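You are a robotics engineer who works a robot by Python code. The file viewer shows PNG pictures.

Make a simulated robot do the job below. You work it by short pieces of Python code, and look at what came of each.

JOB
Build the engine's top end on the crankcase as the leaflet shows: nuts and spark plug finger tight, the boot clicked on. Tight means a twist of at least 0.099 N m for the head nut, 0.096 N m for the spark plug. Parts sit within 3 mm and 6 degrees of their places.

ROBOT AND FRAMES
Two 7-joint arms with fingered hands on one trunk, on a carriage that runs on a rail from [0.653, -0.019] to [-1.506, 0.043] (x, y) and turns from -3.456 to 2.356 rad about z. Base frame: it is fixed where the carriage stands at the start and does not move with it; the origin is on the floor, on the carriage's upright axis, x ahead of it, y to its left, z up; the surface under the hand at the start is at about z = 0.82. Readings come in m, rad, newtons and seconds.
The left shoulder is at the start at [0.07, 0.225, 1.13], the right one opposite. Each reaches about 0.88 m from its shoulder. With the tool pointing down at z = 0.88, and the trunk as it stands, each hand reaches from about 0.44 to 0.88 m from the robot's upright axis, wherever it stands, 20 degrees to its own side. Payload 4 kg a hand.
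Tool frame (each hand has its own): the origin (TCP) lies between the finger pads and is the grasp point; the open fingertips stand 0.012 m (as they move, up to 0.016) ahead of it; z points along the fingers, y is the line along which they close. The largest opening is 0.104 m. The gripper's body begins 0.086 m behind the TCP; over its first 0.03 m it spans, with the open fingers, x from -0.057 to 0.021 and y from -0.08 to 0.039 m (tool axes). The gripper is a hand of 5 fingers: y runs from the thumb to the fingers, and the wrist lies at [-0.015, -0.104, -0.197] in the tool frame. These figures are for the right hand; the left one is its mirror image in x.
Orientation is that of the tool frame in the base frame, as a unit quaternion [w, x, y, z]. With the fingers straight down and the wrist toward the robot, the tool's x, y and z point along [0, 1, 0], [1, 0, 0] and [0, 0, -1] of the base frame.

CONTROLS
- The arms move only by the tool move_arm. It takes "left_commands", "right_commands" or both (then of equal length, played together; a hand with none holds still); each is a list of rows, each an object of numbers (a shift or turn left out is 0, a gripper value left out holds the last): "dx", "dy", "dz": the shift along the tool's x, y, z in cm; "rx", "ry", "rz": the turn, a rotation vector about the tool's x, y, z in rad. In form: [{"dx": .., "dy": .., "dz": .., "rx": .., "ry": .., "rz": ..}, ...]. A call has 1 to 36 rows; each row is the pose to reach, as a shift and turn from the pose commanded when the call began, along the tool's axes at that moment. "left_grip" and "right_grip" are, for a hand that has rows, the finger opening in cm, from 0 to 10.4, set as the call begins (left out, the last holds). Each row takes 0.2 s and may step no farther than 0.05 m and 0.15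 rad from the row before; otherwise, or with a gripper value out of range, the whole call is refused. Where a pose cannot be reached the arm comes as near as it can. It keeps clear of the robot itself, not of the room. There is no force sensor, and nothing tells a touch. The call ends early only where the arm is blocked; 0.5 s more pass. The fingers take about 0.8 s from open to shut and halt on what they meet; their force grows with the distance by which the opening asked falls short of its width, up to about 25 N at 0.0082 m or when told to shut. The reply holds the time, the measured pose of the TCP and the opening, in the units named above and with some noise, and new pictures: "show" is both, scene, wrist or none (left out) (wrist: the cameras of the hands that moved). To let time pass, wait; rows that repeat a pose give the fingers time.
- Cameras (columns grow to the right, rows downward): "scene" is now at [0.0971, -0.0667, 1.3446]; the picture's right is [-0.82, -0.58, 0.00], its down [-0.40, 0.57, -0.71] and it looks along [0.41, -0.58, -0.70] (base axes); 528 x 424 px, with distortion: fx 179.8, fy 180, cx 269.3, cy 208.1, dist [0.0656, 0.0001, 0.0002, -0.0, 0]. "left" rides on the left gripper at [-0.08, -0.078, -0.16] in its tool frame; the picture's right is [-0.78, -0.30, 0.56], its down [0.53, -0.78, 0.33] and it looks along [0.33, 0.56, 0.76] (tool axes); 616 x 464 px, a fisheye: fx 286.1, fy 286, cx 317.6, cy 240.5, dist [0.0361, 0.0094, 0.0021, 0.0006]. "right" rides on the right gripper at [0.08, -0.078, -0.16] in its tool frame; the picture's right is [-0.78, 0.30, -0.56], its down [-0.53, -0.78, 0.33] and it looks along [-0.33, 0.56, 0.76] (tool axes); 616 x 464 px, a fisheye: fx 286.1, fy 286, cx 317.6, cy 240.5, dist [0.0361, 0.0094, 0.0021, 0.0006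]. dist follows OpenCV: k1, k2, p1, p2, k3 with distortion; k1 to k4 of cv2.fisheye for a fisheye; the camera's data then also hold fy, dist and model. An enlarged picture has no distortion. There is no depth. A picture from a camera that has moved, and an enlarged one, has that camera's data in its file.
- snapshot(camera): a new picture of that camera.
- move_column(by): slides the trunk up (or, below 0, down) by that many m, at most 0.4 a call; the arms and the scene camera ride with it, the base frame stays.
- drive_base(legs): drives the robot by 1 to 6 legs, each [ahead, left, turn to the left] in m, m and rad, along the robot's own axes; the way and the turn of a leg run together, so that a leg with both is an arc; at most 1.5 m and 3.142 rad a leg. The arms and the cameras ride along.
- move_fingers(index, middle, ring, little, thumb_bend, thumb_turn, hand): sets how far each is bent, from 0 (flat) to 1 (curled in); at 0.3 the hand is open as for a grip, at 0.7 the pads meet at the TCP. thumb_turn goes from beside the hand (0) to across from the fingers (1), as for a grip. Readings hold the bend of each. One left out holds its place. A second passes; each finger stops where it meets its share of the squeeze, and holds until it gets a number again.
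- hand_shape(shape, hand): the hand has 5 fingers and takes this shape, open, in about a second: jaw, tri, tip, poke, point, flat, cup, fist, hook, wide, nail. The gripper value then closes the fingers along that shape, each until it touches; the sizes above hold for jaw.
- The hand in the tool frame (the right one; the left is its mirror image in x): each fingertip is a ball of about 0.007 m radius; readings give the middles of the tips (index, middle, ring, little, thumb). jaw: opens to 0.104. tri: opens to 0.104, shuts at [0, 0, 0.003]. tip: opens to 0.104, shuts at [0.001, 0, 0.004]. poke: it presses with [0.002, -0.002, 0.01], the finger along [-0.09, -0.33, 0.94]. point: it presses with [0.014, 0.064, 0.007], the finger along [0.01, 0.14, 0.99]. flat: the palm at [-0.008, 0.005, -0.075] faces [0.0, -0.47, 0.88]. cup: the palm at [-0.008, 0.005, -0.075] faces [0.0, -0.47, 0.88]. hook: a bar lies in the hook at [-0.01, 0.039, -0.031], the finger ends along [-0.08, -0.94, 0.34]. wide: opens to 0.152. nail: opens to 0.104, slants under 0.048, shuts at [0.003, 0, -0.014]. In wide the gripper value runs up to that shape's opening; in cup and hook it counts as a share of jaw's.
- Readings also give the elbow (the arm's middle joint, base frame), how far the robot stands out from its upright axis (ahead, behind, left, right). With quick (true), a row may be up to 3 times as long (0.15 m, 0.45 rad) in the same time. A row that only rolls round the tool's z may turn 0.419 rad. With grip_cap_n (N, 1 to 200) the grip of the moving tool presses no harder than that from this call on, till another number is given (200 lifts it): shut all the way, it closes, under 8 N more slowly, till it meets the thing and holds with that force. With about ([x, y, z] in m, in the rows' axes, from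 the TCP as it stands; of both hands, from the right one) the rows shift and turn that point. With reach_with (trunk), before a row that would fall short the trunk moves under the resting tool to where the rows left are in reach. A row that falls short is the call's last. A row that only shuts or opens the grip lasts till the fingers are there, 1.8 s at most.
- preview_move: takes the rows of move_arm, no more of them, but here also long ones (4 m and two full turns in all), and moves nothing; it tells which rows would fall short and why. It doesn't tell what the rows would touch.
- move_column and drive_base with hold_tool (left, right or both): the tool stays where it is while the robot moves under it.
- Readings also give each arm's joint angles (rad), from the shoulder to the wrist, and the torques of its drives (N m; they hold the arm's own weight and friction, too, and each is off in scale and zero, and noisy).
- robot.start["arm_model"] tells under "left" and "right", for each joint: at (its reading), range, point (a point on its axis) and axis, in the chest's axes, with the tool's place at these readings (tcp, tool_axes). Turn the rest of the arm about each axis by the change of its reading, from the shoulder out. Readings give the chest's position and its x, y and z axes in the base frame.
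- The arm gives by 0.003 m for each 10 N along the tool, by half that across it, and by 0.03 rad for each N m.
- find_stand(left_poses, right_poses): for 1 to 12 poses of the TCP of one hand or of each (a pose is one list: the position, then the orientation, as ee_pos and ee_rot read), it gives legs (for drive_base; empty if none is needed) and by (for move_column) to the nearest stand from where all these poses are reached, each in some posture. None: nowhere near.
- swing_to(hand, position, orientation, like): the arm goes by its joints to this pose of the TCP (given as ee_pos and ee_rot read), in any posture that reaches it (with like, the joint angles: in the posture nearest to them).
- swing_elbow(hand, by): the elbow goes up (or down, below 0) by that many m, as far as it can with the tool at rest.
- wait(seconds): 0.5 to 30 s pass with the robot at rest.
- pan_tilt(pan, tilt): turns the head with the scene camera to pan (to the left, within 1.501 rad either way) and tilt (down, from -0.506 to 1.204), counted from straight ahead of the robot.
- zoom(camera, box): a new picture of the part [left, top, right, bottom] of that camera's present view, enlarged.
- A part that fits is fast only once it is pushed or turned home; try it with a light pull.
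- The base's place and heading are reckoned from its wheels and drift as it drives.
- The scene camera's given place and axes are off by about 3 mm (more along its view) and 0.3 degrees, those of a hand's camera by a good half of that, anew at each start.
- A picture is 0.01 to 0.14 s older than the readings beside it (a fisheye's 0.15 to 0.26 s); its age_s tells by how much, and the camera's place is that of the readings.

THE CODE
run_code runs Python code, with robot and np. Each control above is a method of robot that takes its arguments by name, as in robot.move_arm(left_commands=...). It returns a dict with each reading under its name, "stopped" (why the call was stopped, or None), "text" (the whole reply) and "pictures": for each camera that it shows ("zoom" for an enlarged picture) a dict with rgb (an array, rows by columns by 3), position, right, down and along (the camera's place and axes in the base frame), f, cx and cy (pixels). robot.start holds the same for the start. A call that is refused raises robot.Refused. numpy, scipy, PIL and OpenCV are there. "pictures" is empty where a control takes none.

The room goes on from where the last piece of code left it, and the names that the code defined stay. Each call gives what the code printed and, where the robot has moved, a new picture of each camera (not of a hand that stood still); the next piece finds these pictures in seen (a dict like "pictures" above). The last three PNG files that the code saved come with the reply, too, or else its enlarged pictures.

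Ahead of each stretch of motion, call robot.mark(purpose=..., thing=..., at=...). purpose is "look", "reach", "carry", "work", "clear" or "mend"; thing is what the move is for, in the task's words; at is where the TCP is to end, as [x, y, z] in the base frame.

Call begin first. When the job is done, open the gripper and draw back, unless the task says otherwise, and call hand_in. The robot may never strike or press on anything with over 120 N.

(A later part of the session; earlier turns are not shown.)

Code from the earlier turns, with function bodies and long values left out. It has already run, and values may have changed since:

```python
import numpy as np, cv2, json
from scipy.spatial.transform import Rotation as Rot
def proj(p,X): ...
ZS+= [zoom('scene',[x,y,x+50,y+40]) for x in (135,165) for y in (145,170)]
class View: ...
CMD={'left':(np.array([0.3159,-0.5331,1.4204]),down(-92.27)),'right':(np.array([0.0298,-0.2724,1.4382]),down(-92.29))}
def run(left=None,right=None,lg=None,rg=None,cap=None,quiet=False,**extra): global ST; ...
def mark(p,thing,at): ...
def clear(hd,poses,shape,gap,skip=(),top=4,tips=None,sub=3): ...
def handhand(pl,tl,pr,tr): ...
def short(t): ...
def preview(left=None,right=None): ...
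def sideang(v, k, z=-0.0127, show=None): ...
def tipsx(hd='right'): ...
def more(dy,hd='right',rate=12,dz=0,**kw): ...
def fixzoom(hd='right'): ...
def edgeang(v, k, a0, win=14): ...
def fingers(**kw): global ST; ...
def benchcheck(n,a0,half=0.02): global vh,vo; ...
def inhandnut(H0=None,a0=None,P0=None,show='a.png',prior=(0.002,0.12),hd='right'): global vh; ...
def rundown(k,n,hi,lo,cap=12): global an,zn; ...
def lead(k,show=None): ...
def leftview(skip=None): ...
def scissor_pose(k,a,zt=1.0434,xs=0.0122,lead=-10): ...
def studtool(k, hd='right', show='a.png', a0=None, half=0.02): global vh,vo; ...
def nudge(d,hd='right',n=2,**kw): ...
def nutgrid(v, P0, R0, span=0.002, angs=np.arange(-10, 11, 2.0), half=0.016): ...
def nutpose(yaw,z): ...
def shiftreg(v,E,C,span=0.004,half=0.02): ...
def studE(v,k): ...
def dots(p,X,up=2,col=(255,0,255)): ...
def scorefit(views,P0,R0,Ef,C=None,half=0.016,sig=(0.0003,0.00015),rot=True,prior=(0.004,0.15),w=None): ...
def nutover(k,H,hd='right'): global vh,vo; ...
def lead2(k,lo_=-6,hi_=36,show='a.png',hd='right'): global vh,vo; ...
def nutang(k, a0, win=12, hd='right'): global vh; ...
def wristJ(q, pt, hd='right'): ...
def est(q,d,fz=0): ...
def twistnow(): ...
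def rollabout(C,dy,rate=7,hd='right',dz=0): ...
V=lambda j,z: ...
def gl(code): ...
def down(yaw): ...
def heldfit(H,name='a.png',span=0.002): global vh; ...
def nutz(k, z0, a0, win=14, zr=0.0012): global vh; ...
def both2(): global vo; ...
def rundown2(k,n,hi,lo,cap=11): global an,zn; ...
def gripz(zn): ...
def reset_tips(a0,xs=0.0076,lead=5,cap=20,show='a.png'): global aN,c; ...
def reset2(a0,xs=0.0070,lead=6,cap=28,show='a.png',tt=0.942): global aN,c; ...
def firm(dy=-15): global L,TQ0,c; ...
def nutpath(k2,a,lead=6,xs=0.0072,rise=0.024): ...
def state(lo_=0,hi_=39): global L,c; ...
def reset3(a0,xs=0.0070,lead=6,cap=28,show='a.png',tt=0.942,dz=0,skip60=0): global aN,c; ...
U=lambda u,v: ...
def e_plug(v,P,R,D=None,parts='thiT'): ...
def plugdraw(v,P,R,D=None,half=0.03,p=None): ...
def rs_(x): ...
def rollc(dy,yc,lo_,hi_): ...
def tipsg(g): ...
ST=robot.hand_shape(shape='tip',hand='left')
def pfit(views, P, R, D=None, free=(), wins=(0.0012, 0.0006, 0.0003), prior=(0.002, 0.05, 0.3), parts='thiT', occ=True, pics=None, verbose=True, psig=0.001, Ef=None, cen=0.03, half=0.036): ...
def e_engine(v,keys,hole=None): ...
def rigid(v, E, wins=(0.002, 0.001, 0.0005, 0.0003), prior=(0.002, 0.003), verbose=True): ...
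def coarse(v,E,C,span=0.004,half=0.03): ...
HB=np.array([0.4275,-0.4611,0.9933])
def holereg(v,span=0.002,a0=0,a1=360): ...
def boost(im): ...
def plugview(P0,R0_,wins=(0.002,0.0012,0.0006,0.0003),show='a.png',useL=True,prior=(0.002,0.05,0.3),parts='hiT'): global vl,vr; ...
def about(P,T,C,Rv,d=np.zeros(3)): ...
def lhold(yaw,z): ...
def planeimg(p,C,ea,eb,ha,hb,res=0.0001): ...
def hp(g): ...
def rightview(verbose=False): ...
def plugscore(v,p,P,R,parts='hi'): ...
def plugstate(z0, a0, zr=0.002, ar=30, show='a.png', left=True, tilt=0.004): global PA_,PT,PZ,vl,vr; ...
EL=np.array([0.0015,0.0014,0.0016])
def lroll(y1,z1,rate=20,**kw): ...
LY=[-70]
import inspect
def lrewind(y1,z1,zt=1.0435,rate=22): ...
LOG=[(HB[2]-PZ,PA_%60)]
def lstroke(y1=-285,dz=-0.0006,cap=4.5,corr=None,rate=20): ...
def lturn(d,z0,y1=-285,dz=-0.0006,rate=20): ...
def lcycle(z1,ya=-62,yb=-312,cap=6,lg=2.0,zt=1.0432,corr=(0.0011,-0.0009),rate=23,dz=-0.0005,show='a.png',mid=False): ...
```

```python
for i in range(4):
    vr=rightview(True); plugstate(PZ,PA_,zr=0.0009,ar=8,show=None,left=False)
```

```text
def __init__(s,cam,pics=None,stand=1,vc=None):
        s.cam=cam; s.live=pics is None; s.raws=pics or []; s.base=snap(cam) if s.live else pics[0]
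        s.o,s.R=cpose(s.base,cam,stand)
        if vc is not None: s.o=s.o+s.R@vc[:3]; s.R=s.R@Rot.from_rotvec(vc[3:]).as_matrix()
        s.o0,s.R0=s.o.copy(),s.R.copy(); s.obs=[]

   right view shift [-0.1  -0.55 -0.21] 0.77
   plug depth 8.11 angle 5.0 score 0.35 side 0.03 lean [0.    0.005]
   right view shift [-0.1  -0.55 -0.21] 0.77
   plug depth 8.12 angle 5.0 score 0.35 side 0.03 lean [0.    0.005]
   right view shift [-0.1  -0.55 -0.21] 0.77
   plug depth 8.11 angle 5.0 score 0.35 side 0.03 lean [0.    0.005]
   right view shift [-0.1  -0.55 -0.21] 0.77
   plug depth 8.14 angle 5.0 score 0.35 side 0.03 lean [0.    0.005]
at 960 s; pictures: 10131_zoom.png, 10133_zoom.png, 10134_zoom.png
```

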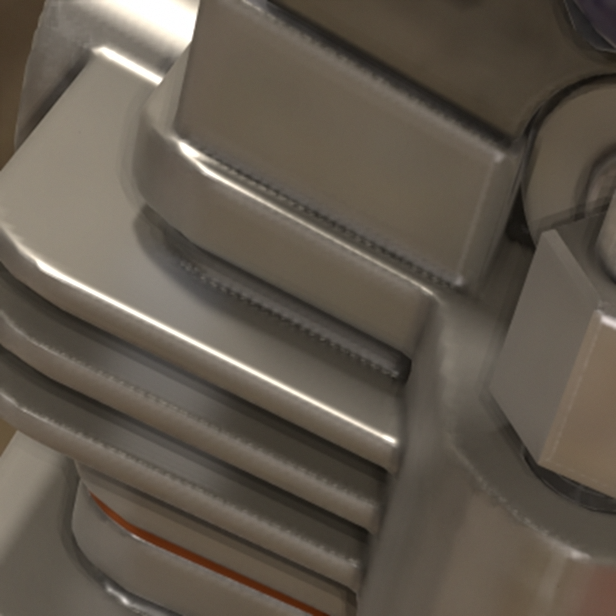

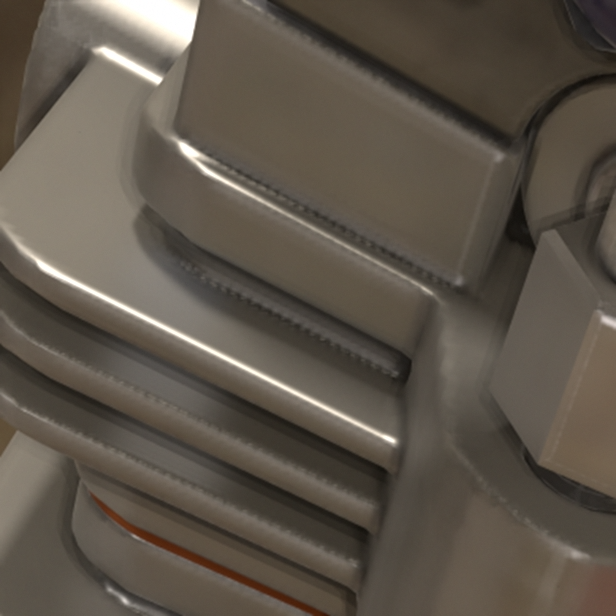

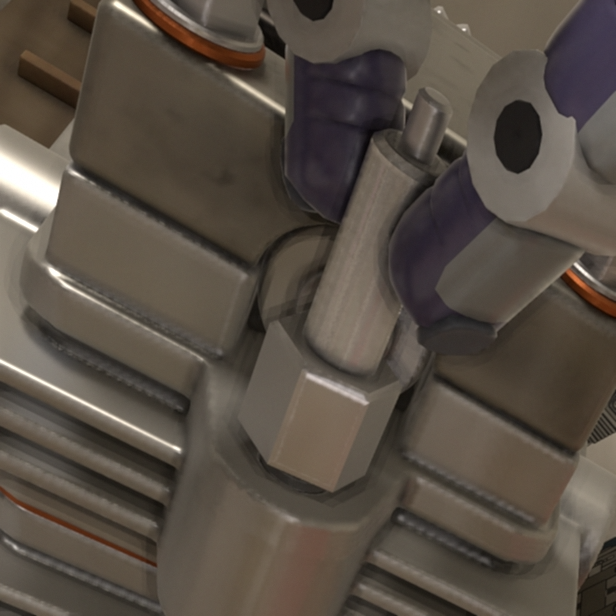

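```python
vr=rightview(); VREF=(vr.o.copy(),vr.R.copy()); CREF=HB+[0,0,0.005]
_b=vr.w(vr.base); _uv=proj(_b,CREF[None])[0]; BOX=[_uv[0]-62,_uv[1]-62,_uv[0]+62,_uv[1]+62]
def fixedzoom():
    return robot.zoom(camera='right',box=[float(a) for a in BOX])['pictures']['zoom']
ZREF=fixedzoom(); print(ZREF['rgb'].shape,ZREF['f'],BOX)
def edgeim(rgb):
    g=np.sqrt(rgb.astype(np.float32).mean(-1)+5); g=cv2.GaussianBlur(g,(0,0),1.3); m=np.hypot(cv2.Sobel(g,cv2.CV_32F,1,0),cv2.Sobel(g,cv2.CV_32F,0,1)); return np.sqrt(m)
def pxshift(a,b,boxes,s=14):
    A,B=edgeim(a),edgeim(b); r=0
    for x0,y0,x1,y1 in boxes: r=r+cv2.matchTemplate(B[y0-s:y1+s,x0-s:x1+s],A[y0:y1,x0:x1],cv2.TM_CCOEFF_NORMED)/len(boxes)
    j,i=np.clip(np.unravel_index(r.argmax(),r.shape),1,len(r)-2)
    return np.array([i-s+0.5*(r[j,i-1]-r[j,i+1])/(r[j,i-1]-2*r[j,i]+r[j,i+1]),j-s+0.5*(r[j-1,i]-r[j+1,i])/(r[j-1,i]-2*r[j,i]+r[j+1,i])]),float(r.max())
from PIL import Image
Image.fromarray(ZREF['rgb']).save('zref.png')
lcycle(1.0374)
z2=fixedzoom(); Image.fromarray(np.hstack([ZREF['rgb'],z2['rgb']])).save('zref.png')
```

```text
(616, 616, 3) 1019.0 [np.float64(161.97043206559306), np.float64(55.5890421637678), np.float64(285.97043206559306), np.float64(179.5890421637678)]
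turned 969.2 0.0057 [[-2.0, 7.9, 4.2], [-0.6, -9.8, 3.6]]
   plug depth 8.90 angle 11.2 score 0.34 side -0.10 lean [0.018 0.003] | insulator top in tool [-1.9  0.5 -2.8] true-cmd [0.1 0.7 1.3] (0.28)
   clear [(3.4, 'railR', 'f0')] gap0 0.0059 dur 3.2 advance 0.76 turned 53.9 mod 60
at 969 s; pictures: scene, a.png, zref.png
```

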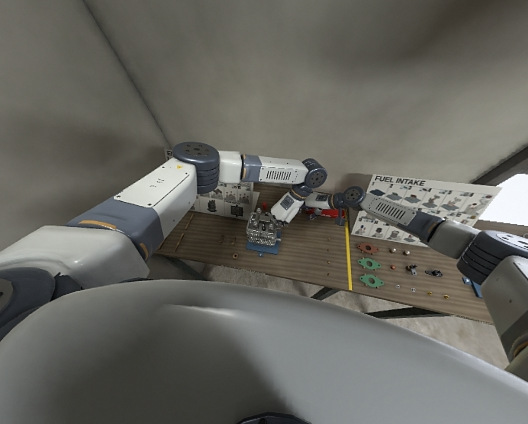

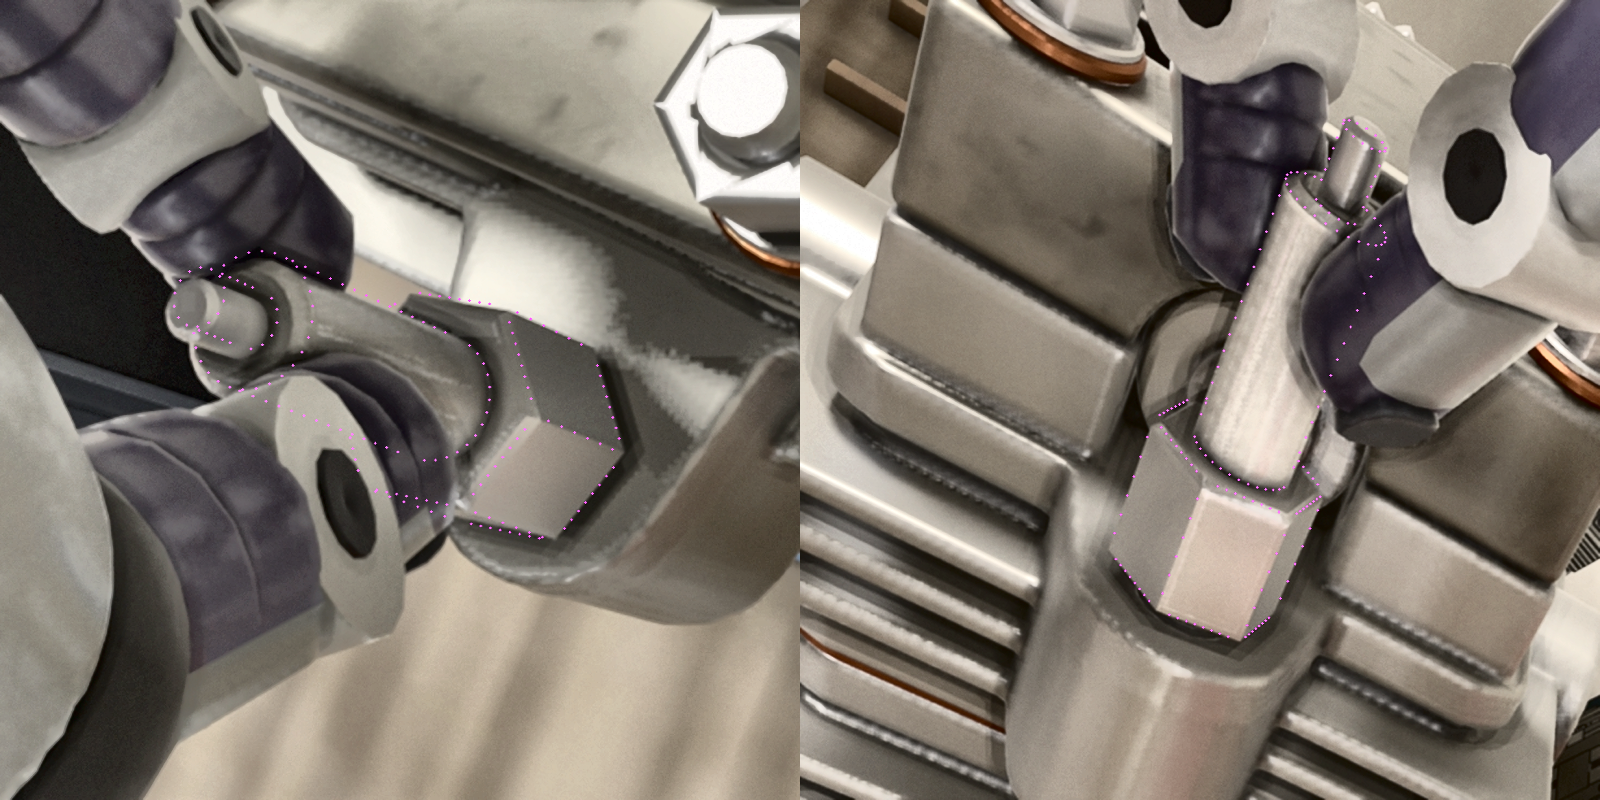

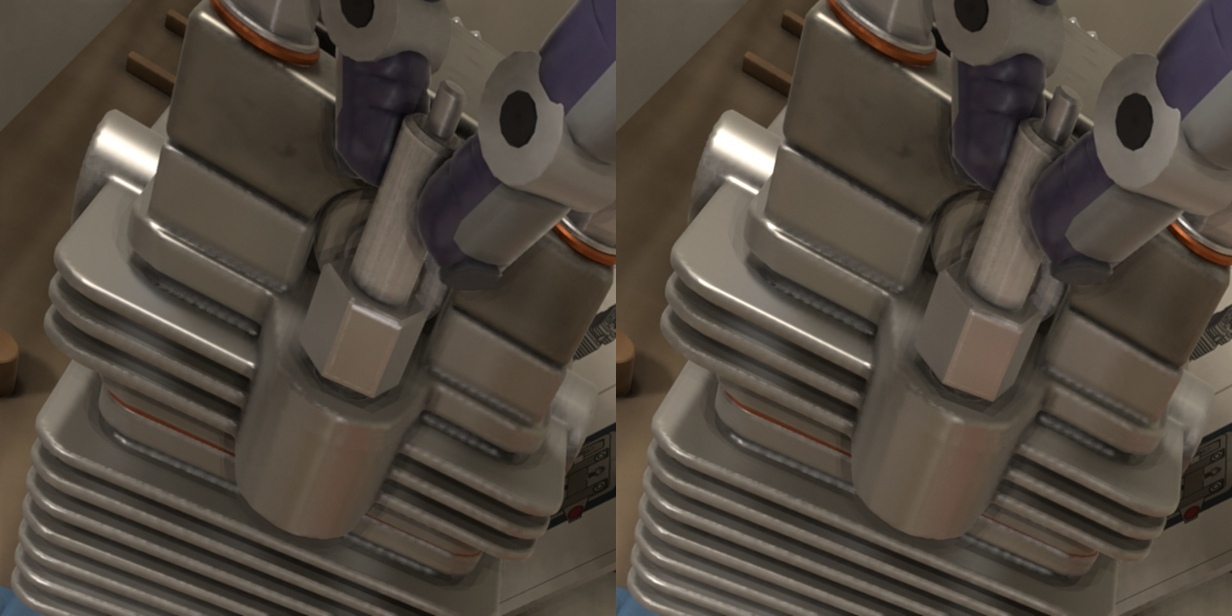

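```python
SB=[(60,200,260,400),(430,340,560,560),(240,420,400,550)]
def pxdepth(z=None,save_=None):
    z=z or fixedzoom(); s0,q0=pxshift(ZREF['rgb'],z['rgb'],SB,10); s1,q1=pxshift(ZREF['rgb'],z['rgb'],[(432,78,468,132)],36)
    pr=dict(ZREF); X=np.r_[HB[:2],HB[2]-0.0081+0.059]; u=proj(ZREF,np.array([X,X-[0,0,0.001]])); u=u[1]-u[0]
    dd=8.11+(s1-s0)@u/(u@u); print('   pixel depth %.2f (static %s %.2f, terminal %.2f, across %.2f mm)'%(dd,np.round(s0,1),q0,q1,((s1-s0)[0]*u[1]-(s1-s0)[1]*u[0])/(u@u))); return dd
pxdepth(z2)
for k in range(2):
    if not lcycle(1.0374): break
    dd=pxdepth()
```

```text
pixel depth 8.12 (static [-0.2  0.3] 0.98, terminal 0.80, across 0.19 mm)
odd grip 0.0016 [[-0.3, 8.9, 4.8], [-0.1, -10.9, 3.5]]
at 976 s; pictures: scene, left
```

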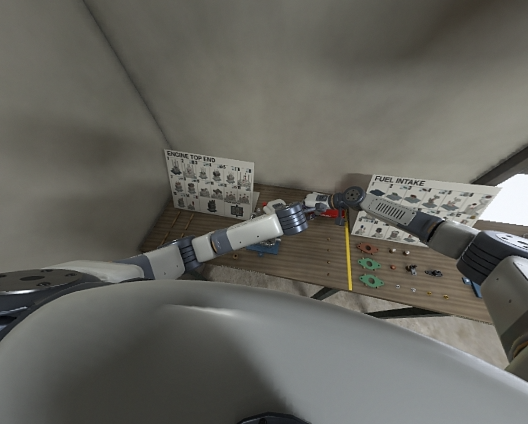

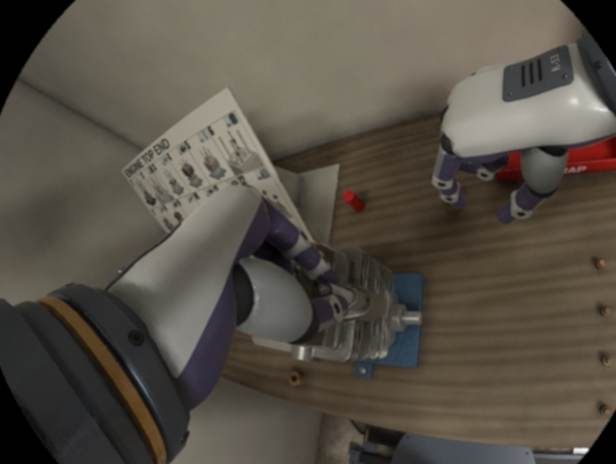

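```python
plugstate(PZ,PA_,zr=0.0009,ar=12,tilt=0.0015)
z3=fixedzoom(); Image.fromarray(np.hstack([cv2.resize(a['rgb'][60:440,290:490],None,fx=2.5,fy=2.5,interpolation=cv2.INTER_CUBIC) for a in (ZREF,z2,z3)])).save('zref.png')
```

```text
plug depth 8.59 angle 8.3 score 0.36 side -0.01 lean [0. 0.] | insulator top in tool [-0.6 -0.4 -1.3] true-cmd [-0.2  1.   2.6] (0.36)
at 976 s; pictures: a.png, zref.png
```

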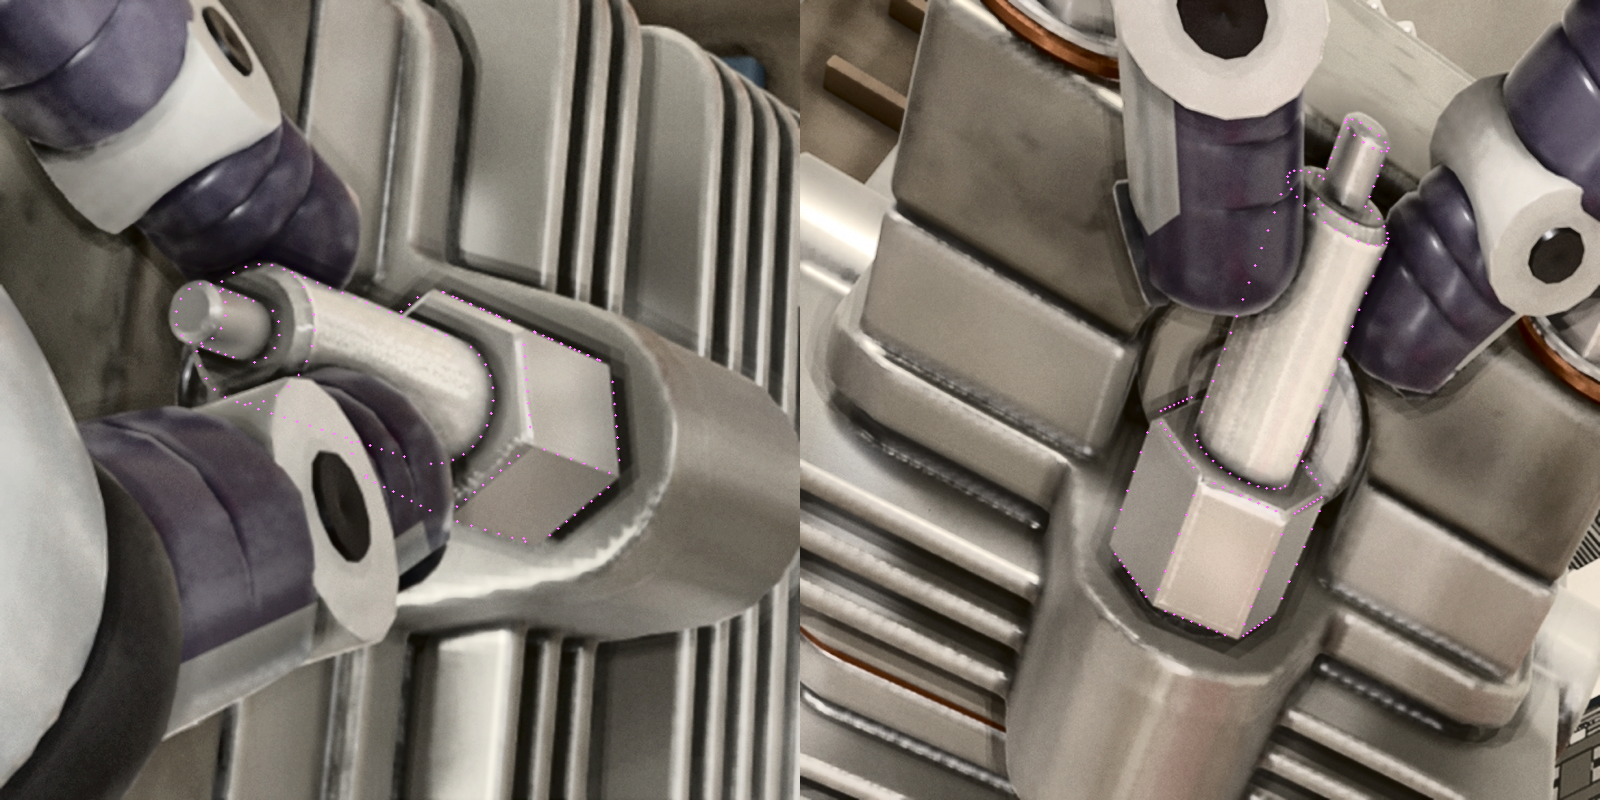

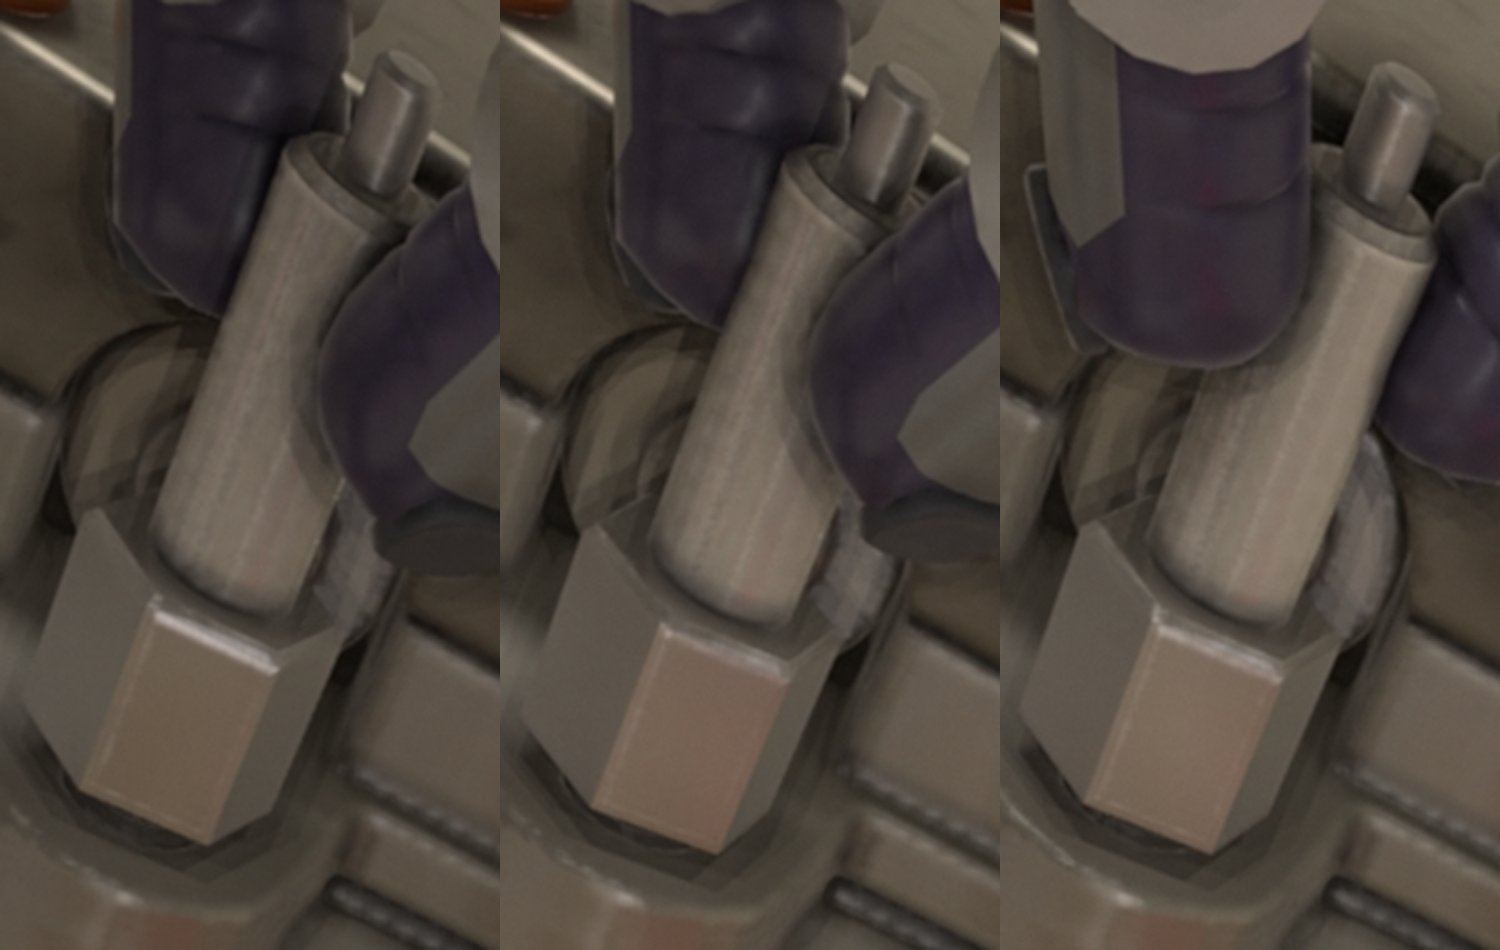

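```python
def lcycle(z1,ya=-62,yb=-312,cap=6,lg=2.0,zt=1.0432,corr=(0.0009,-0.0008),rate=23,dz=-0.0005,show='a.png'):
    ps=lrewind(ya,z1,zt,rate=23); P,T=ps[-1]; d=T@np.r_[corr,0]
    c=clear('left',ps[1:],'tip',lg/100,tips=tipsg(lg/100),top=1)
    if c[0][0]<1.0: print('too close',c); return False
    mark('reach','spark plug',P+EL)
    if not run(left=ps,lg=lg,cap=200,quiet=True): return False
    LY[0]=ya
    mark('work','spark plug',lhold(yb,z1+dz)[0]+EL)
    if not run(left=[(P+d*0.7,T),(P+d,T),(P+d,T)],lg=0,cap=cap,quiet=True): return False
    tp=np.array(tipsx('left')); g0=tp[0,1]-tp[1,1]-14
    if not 2<g0<12.5: print('odd grip',g0,tp); return False
    return lfinish(d,z1,yb,dz,rate,show)
def lfinish(d,z1,yb=-312,dz=-0.0005,rate=23,show='a.png'):
    if not lturn(d,z1,yb,dz,rate): return False
    a0=PA_; z0=PZ; plugstate(PZ-0.0007,PA_,zr=0.0009,show=show,tilt=0.0015); LOG.append((HB[2]-PZ,PA_%60)); print('   advance %.2f turned %.1f mod 60'%((z0-PZ)*1000,(a0-PA_)%60)); ZS.append(fixedzoom()); return True
ZS=[ZREF,z2]
def strip(n=4): Image.fromarray(np.hstack([cv2.resize(a['rgb'][70:450,295:475],None,fx=2.3,fy=2.3,interpolation=cv2.INTER_CUBIC) for a in ZS[-n:]])).save('zref.png')
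if lfinish(CMD['left'][0]-lhold(-62,1.0374)[0],1.0374): lcycle(1.0372)
strip()
```

```text
turned 978.6 0.002 [[-0.9, 8.8, 3.3], [-0.6, -10.8, 3.3]]
   plug depth 9.51 angle 8.7 score 0.35 side -0.00 lean [0. 0.] | insulator top in tool [-1.1  0.  -2.3] true-cmd [0.3 0.5 1.2] (0.34)
   advance 0.92 turned 59.5 mod 60
turned 987.9 0.0059 [[-2.4, 7.8, 4.9], [-0.7, -8.5, 3.7]]
   plug depth 10.08 angle 29.7 score 0.38 side -0.16 lean [0.011 0.006] | insulator top in tool [-0.   0.7 -2.4] true-cmd [ 1.  -0.6  0.7] (0.28)
   advance 0.57 turned 39.0 mod 60
at 988 s; pictures: scene, left, a.png, zref.png
```

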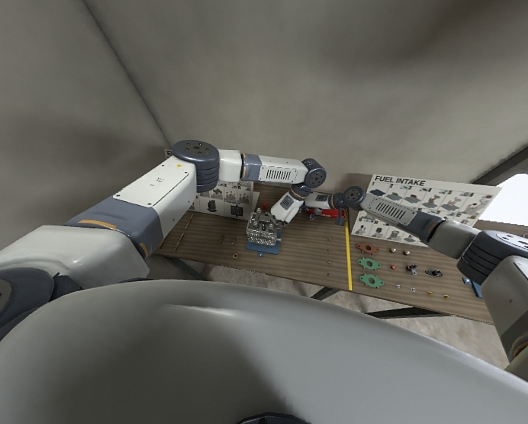

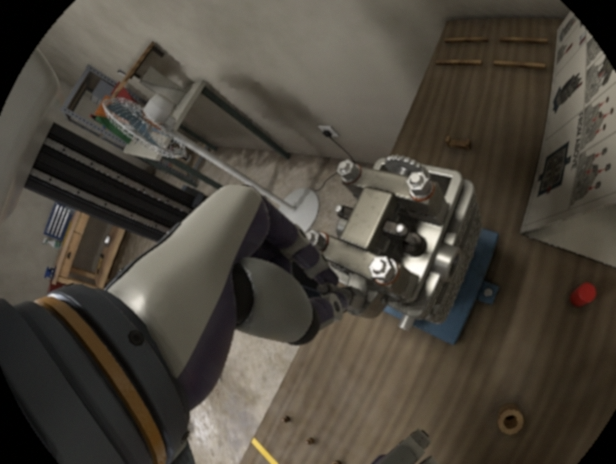

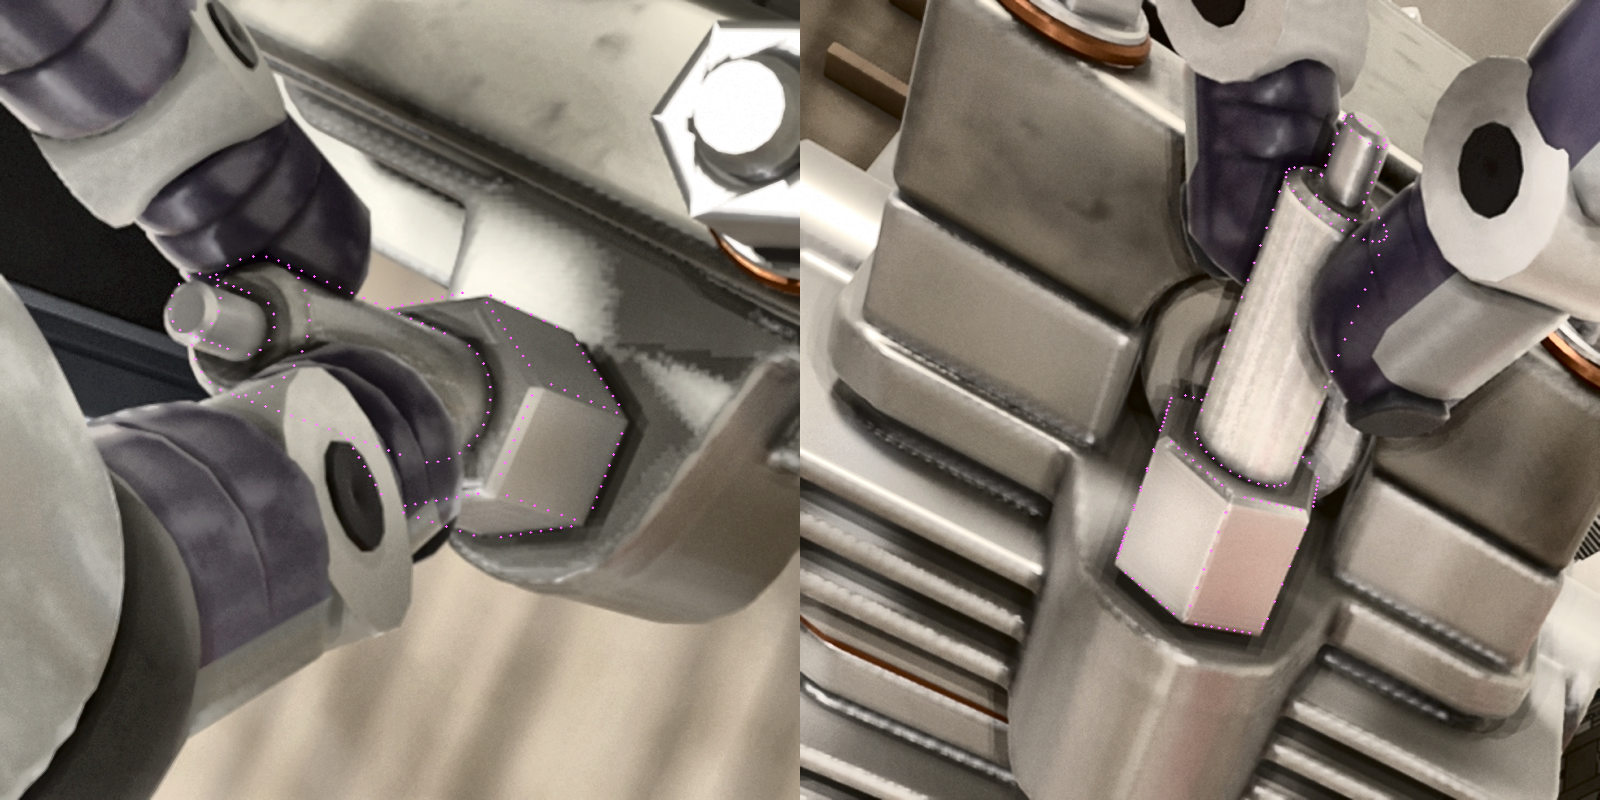

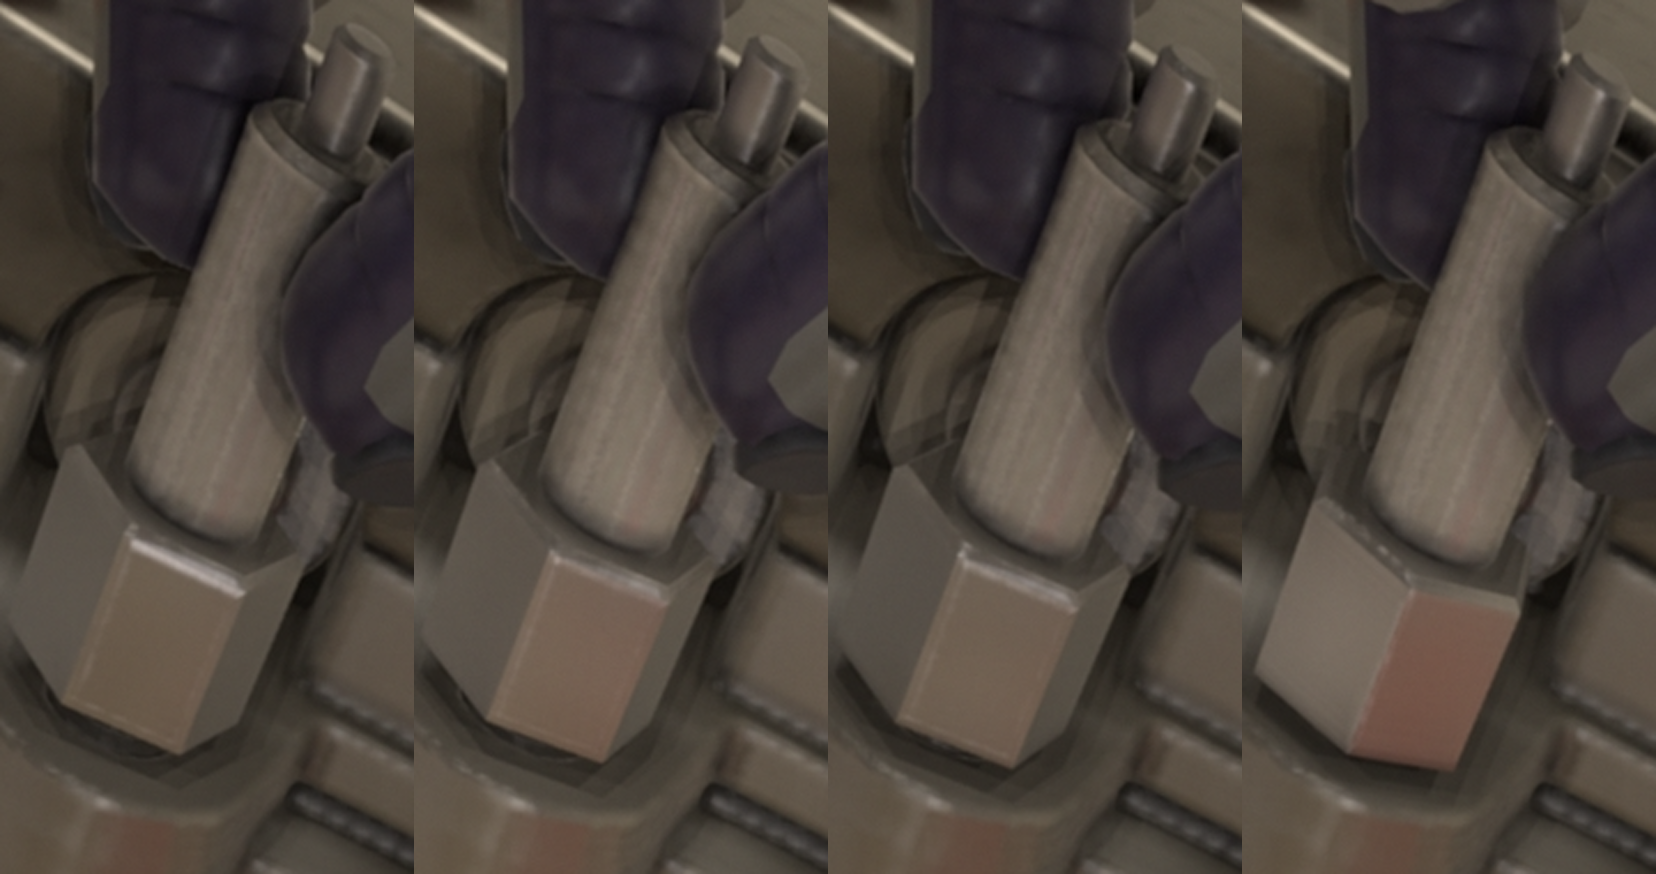

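```python
lcycle(1.0372); strip()
```

```text
turned 997.0 0.0021 [[-1.8, 9.7, 4.3], [-1.8, -11.4, 3.4]]
   plug depth 10.41 angle 30.3 score 0.36 side -0.11 lean [-0.004  0.007] | insulator top in tool [ 0.7 -0.9 -0.7] true-cmd [2.  0.2 2.1] (0.29)
   advance 0.33 turned 59.4 mod 60
at 997 s; pictures: scene, left, a.png, zref.png
```

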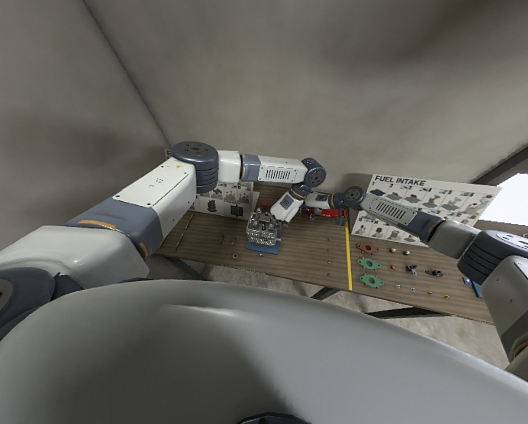

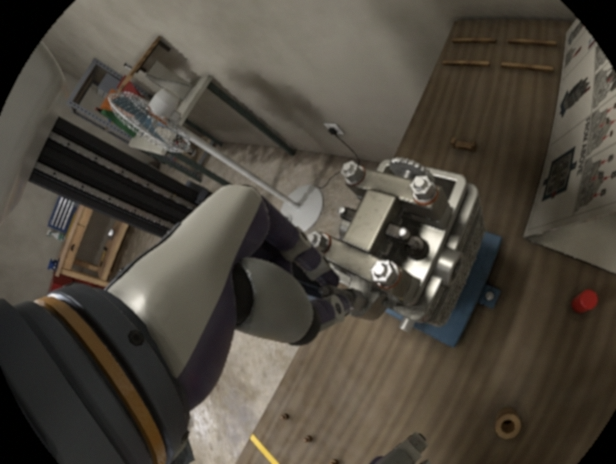

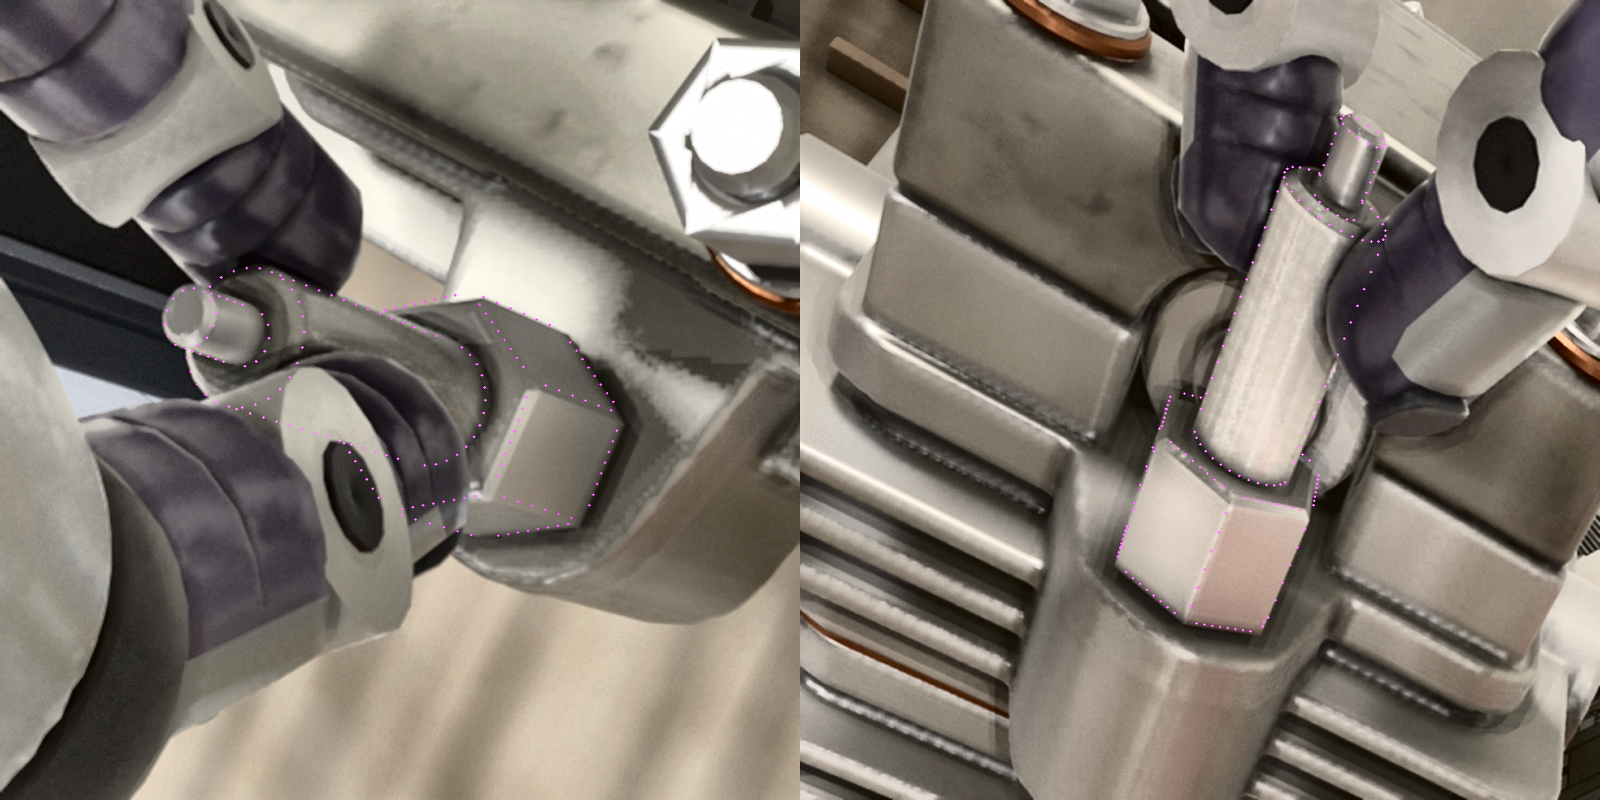

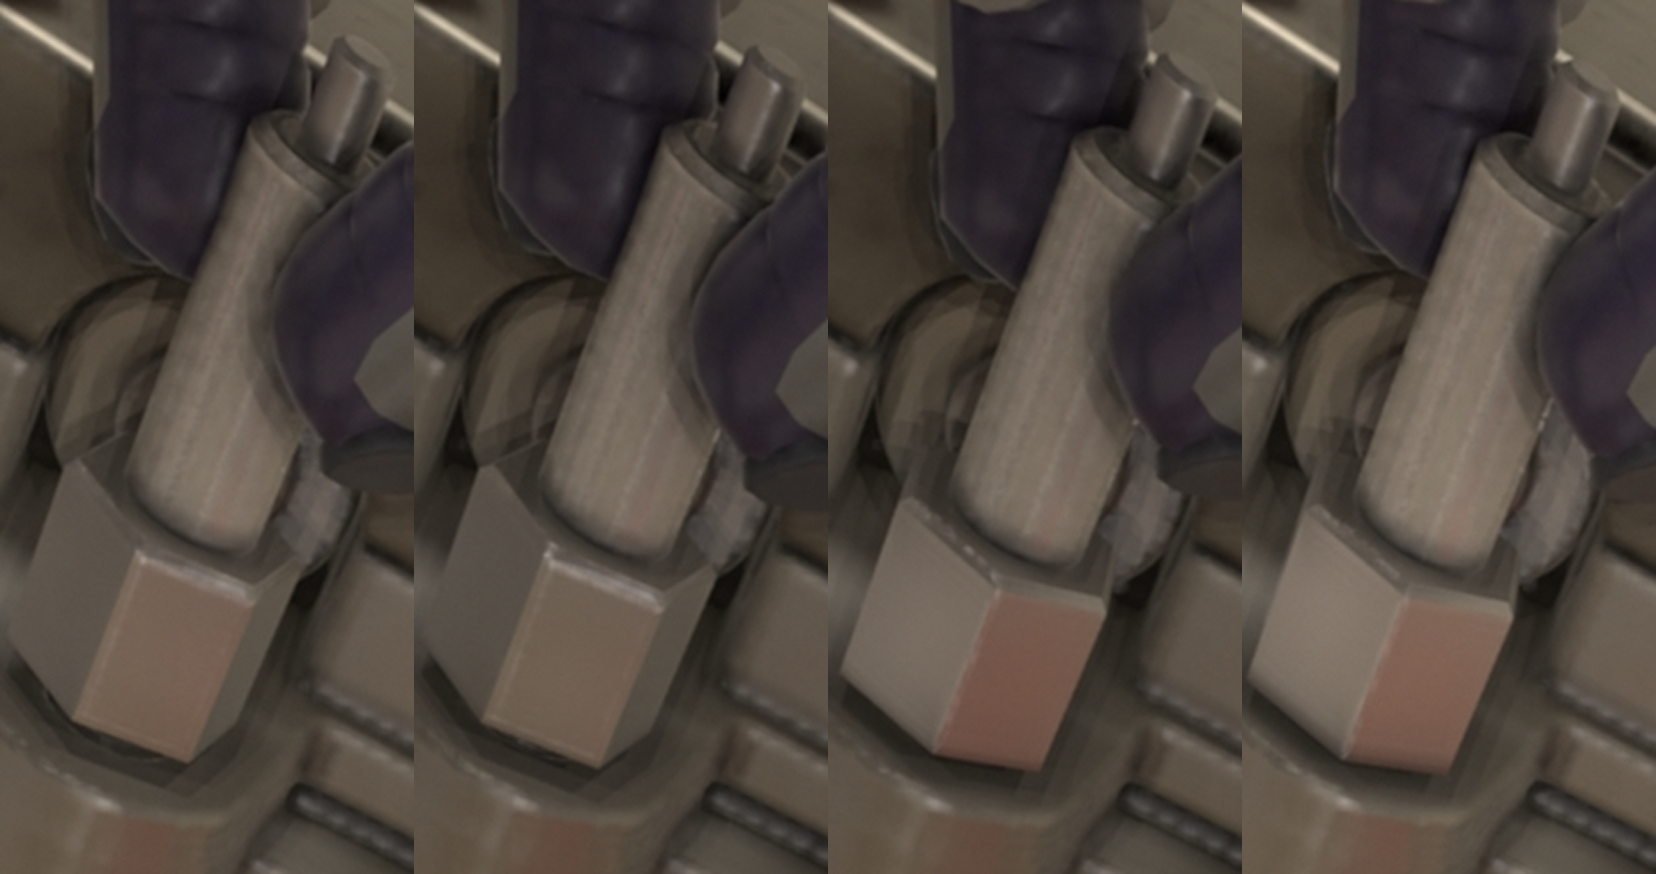

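```python
lcycle(1.0366,dz=-0.0003); strip()
```

```text
turned 1006.1 0.004 [[-1.3, 8.1, 4.4], [-1.8, -10.0, 2.8]]
   plug depth 10.95 angle 40.6 score 0.32 side -0.02 lean [-0.  0.] | insulator top in tool [-0.8 -0.  -1.1] true-cmd [0.5 0.3 1.6] (0.28)
   advance 0.54 turned 49.7 mod 60
at 1006 s; pictures: scene, a.png, zref.png
```

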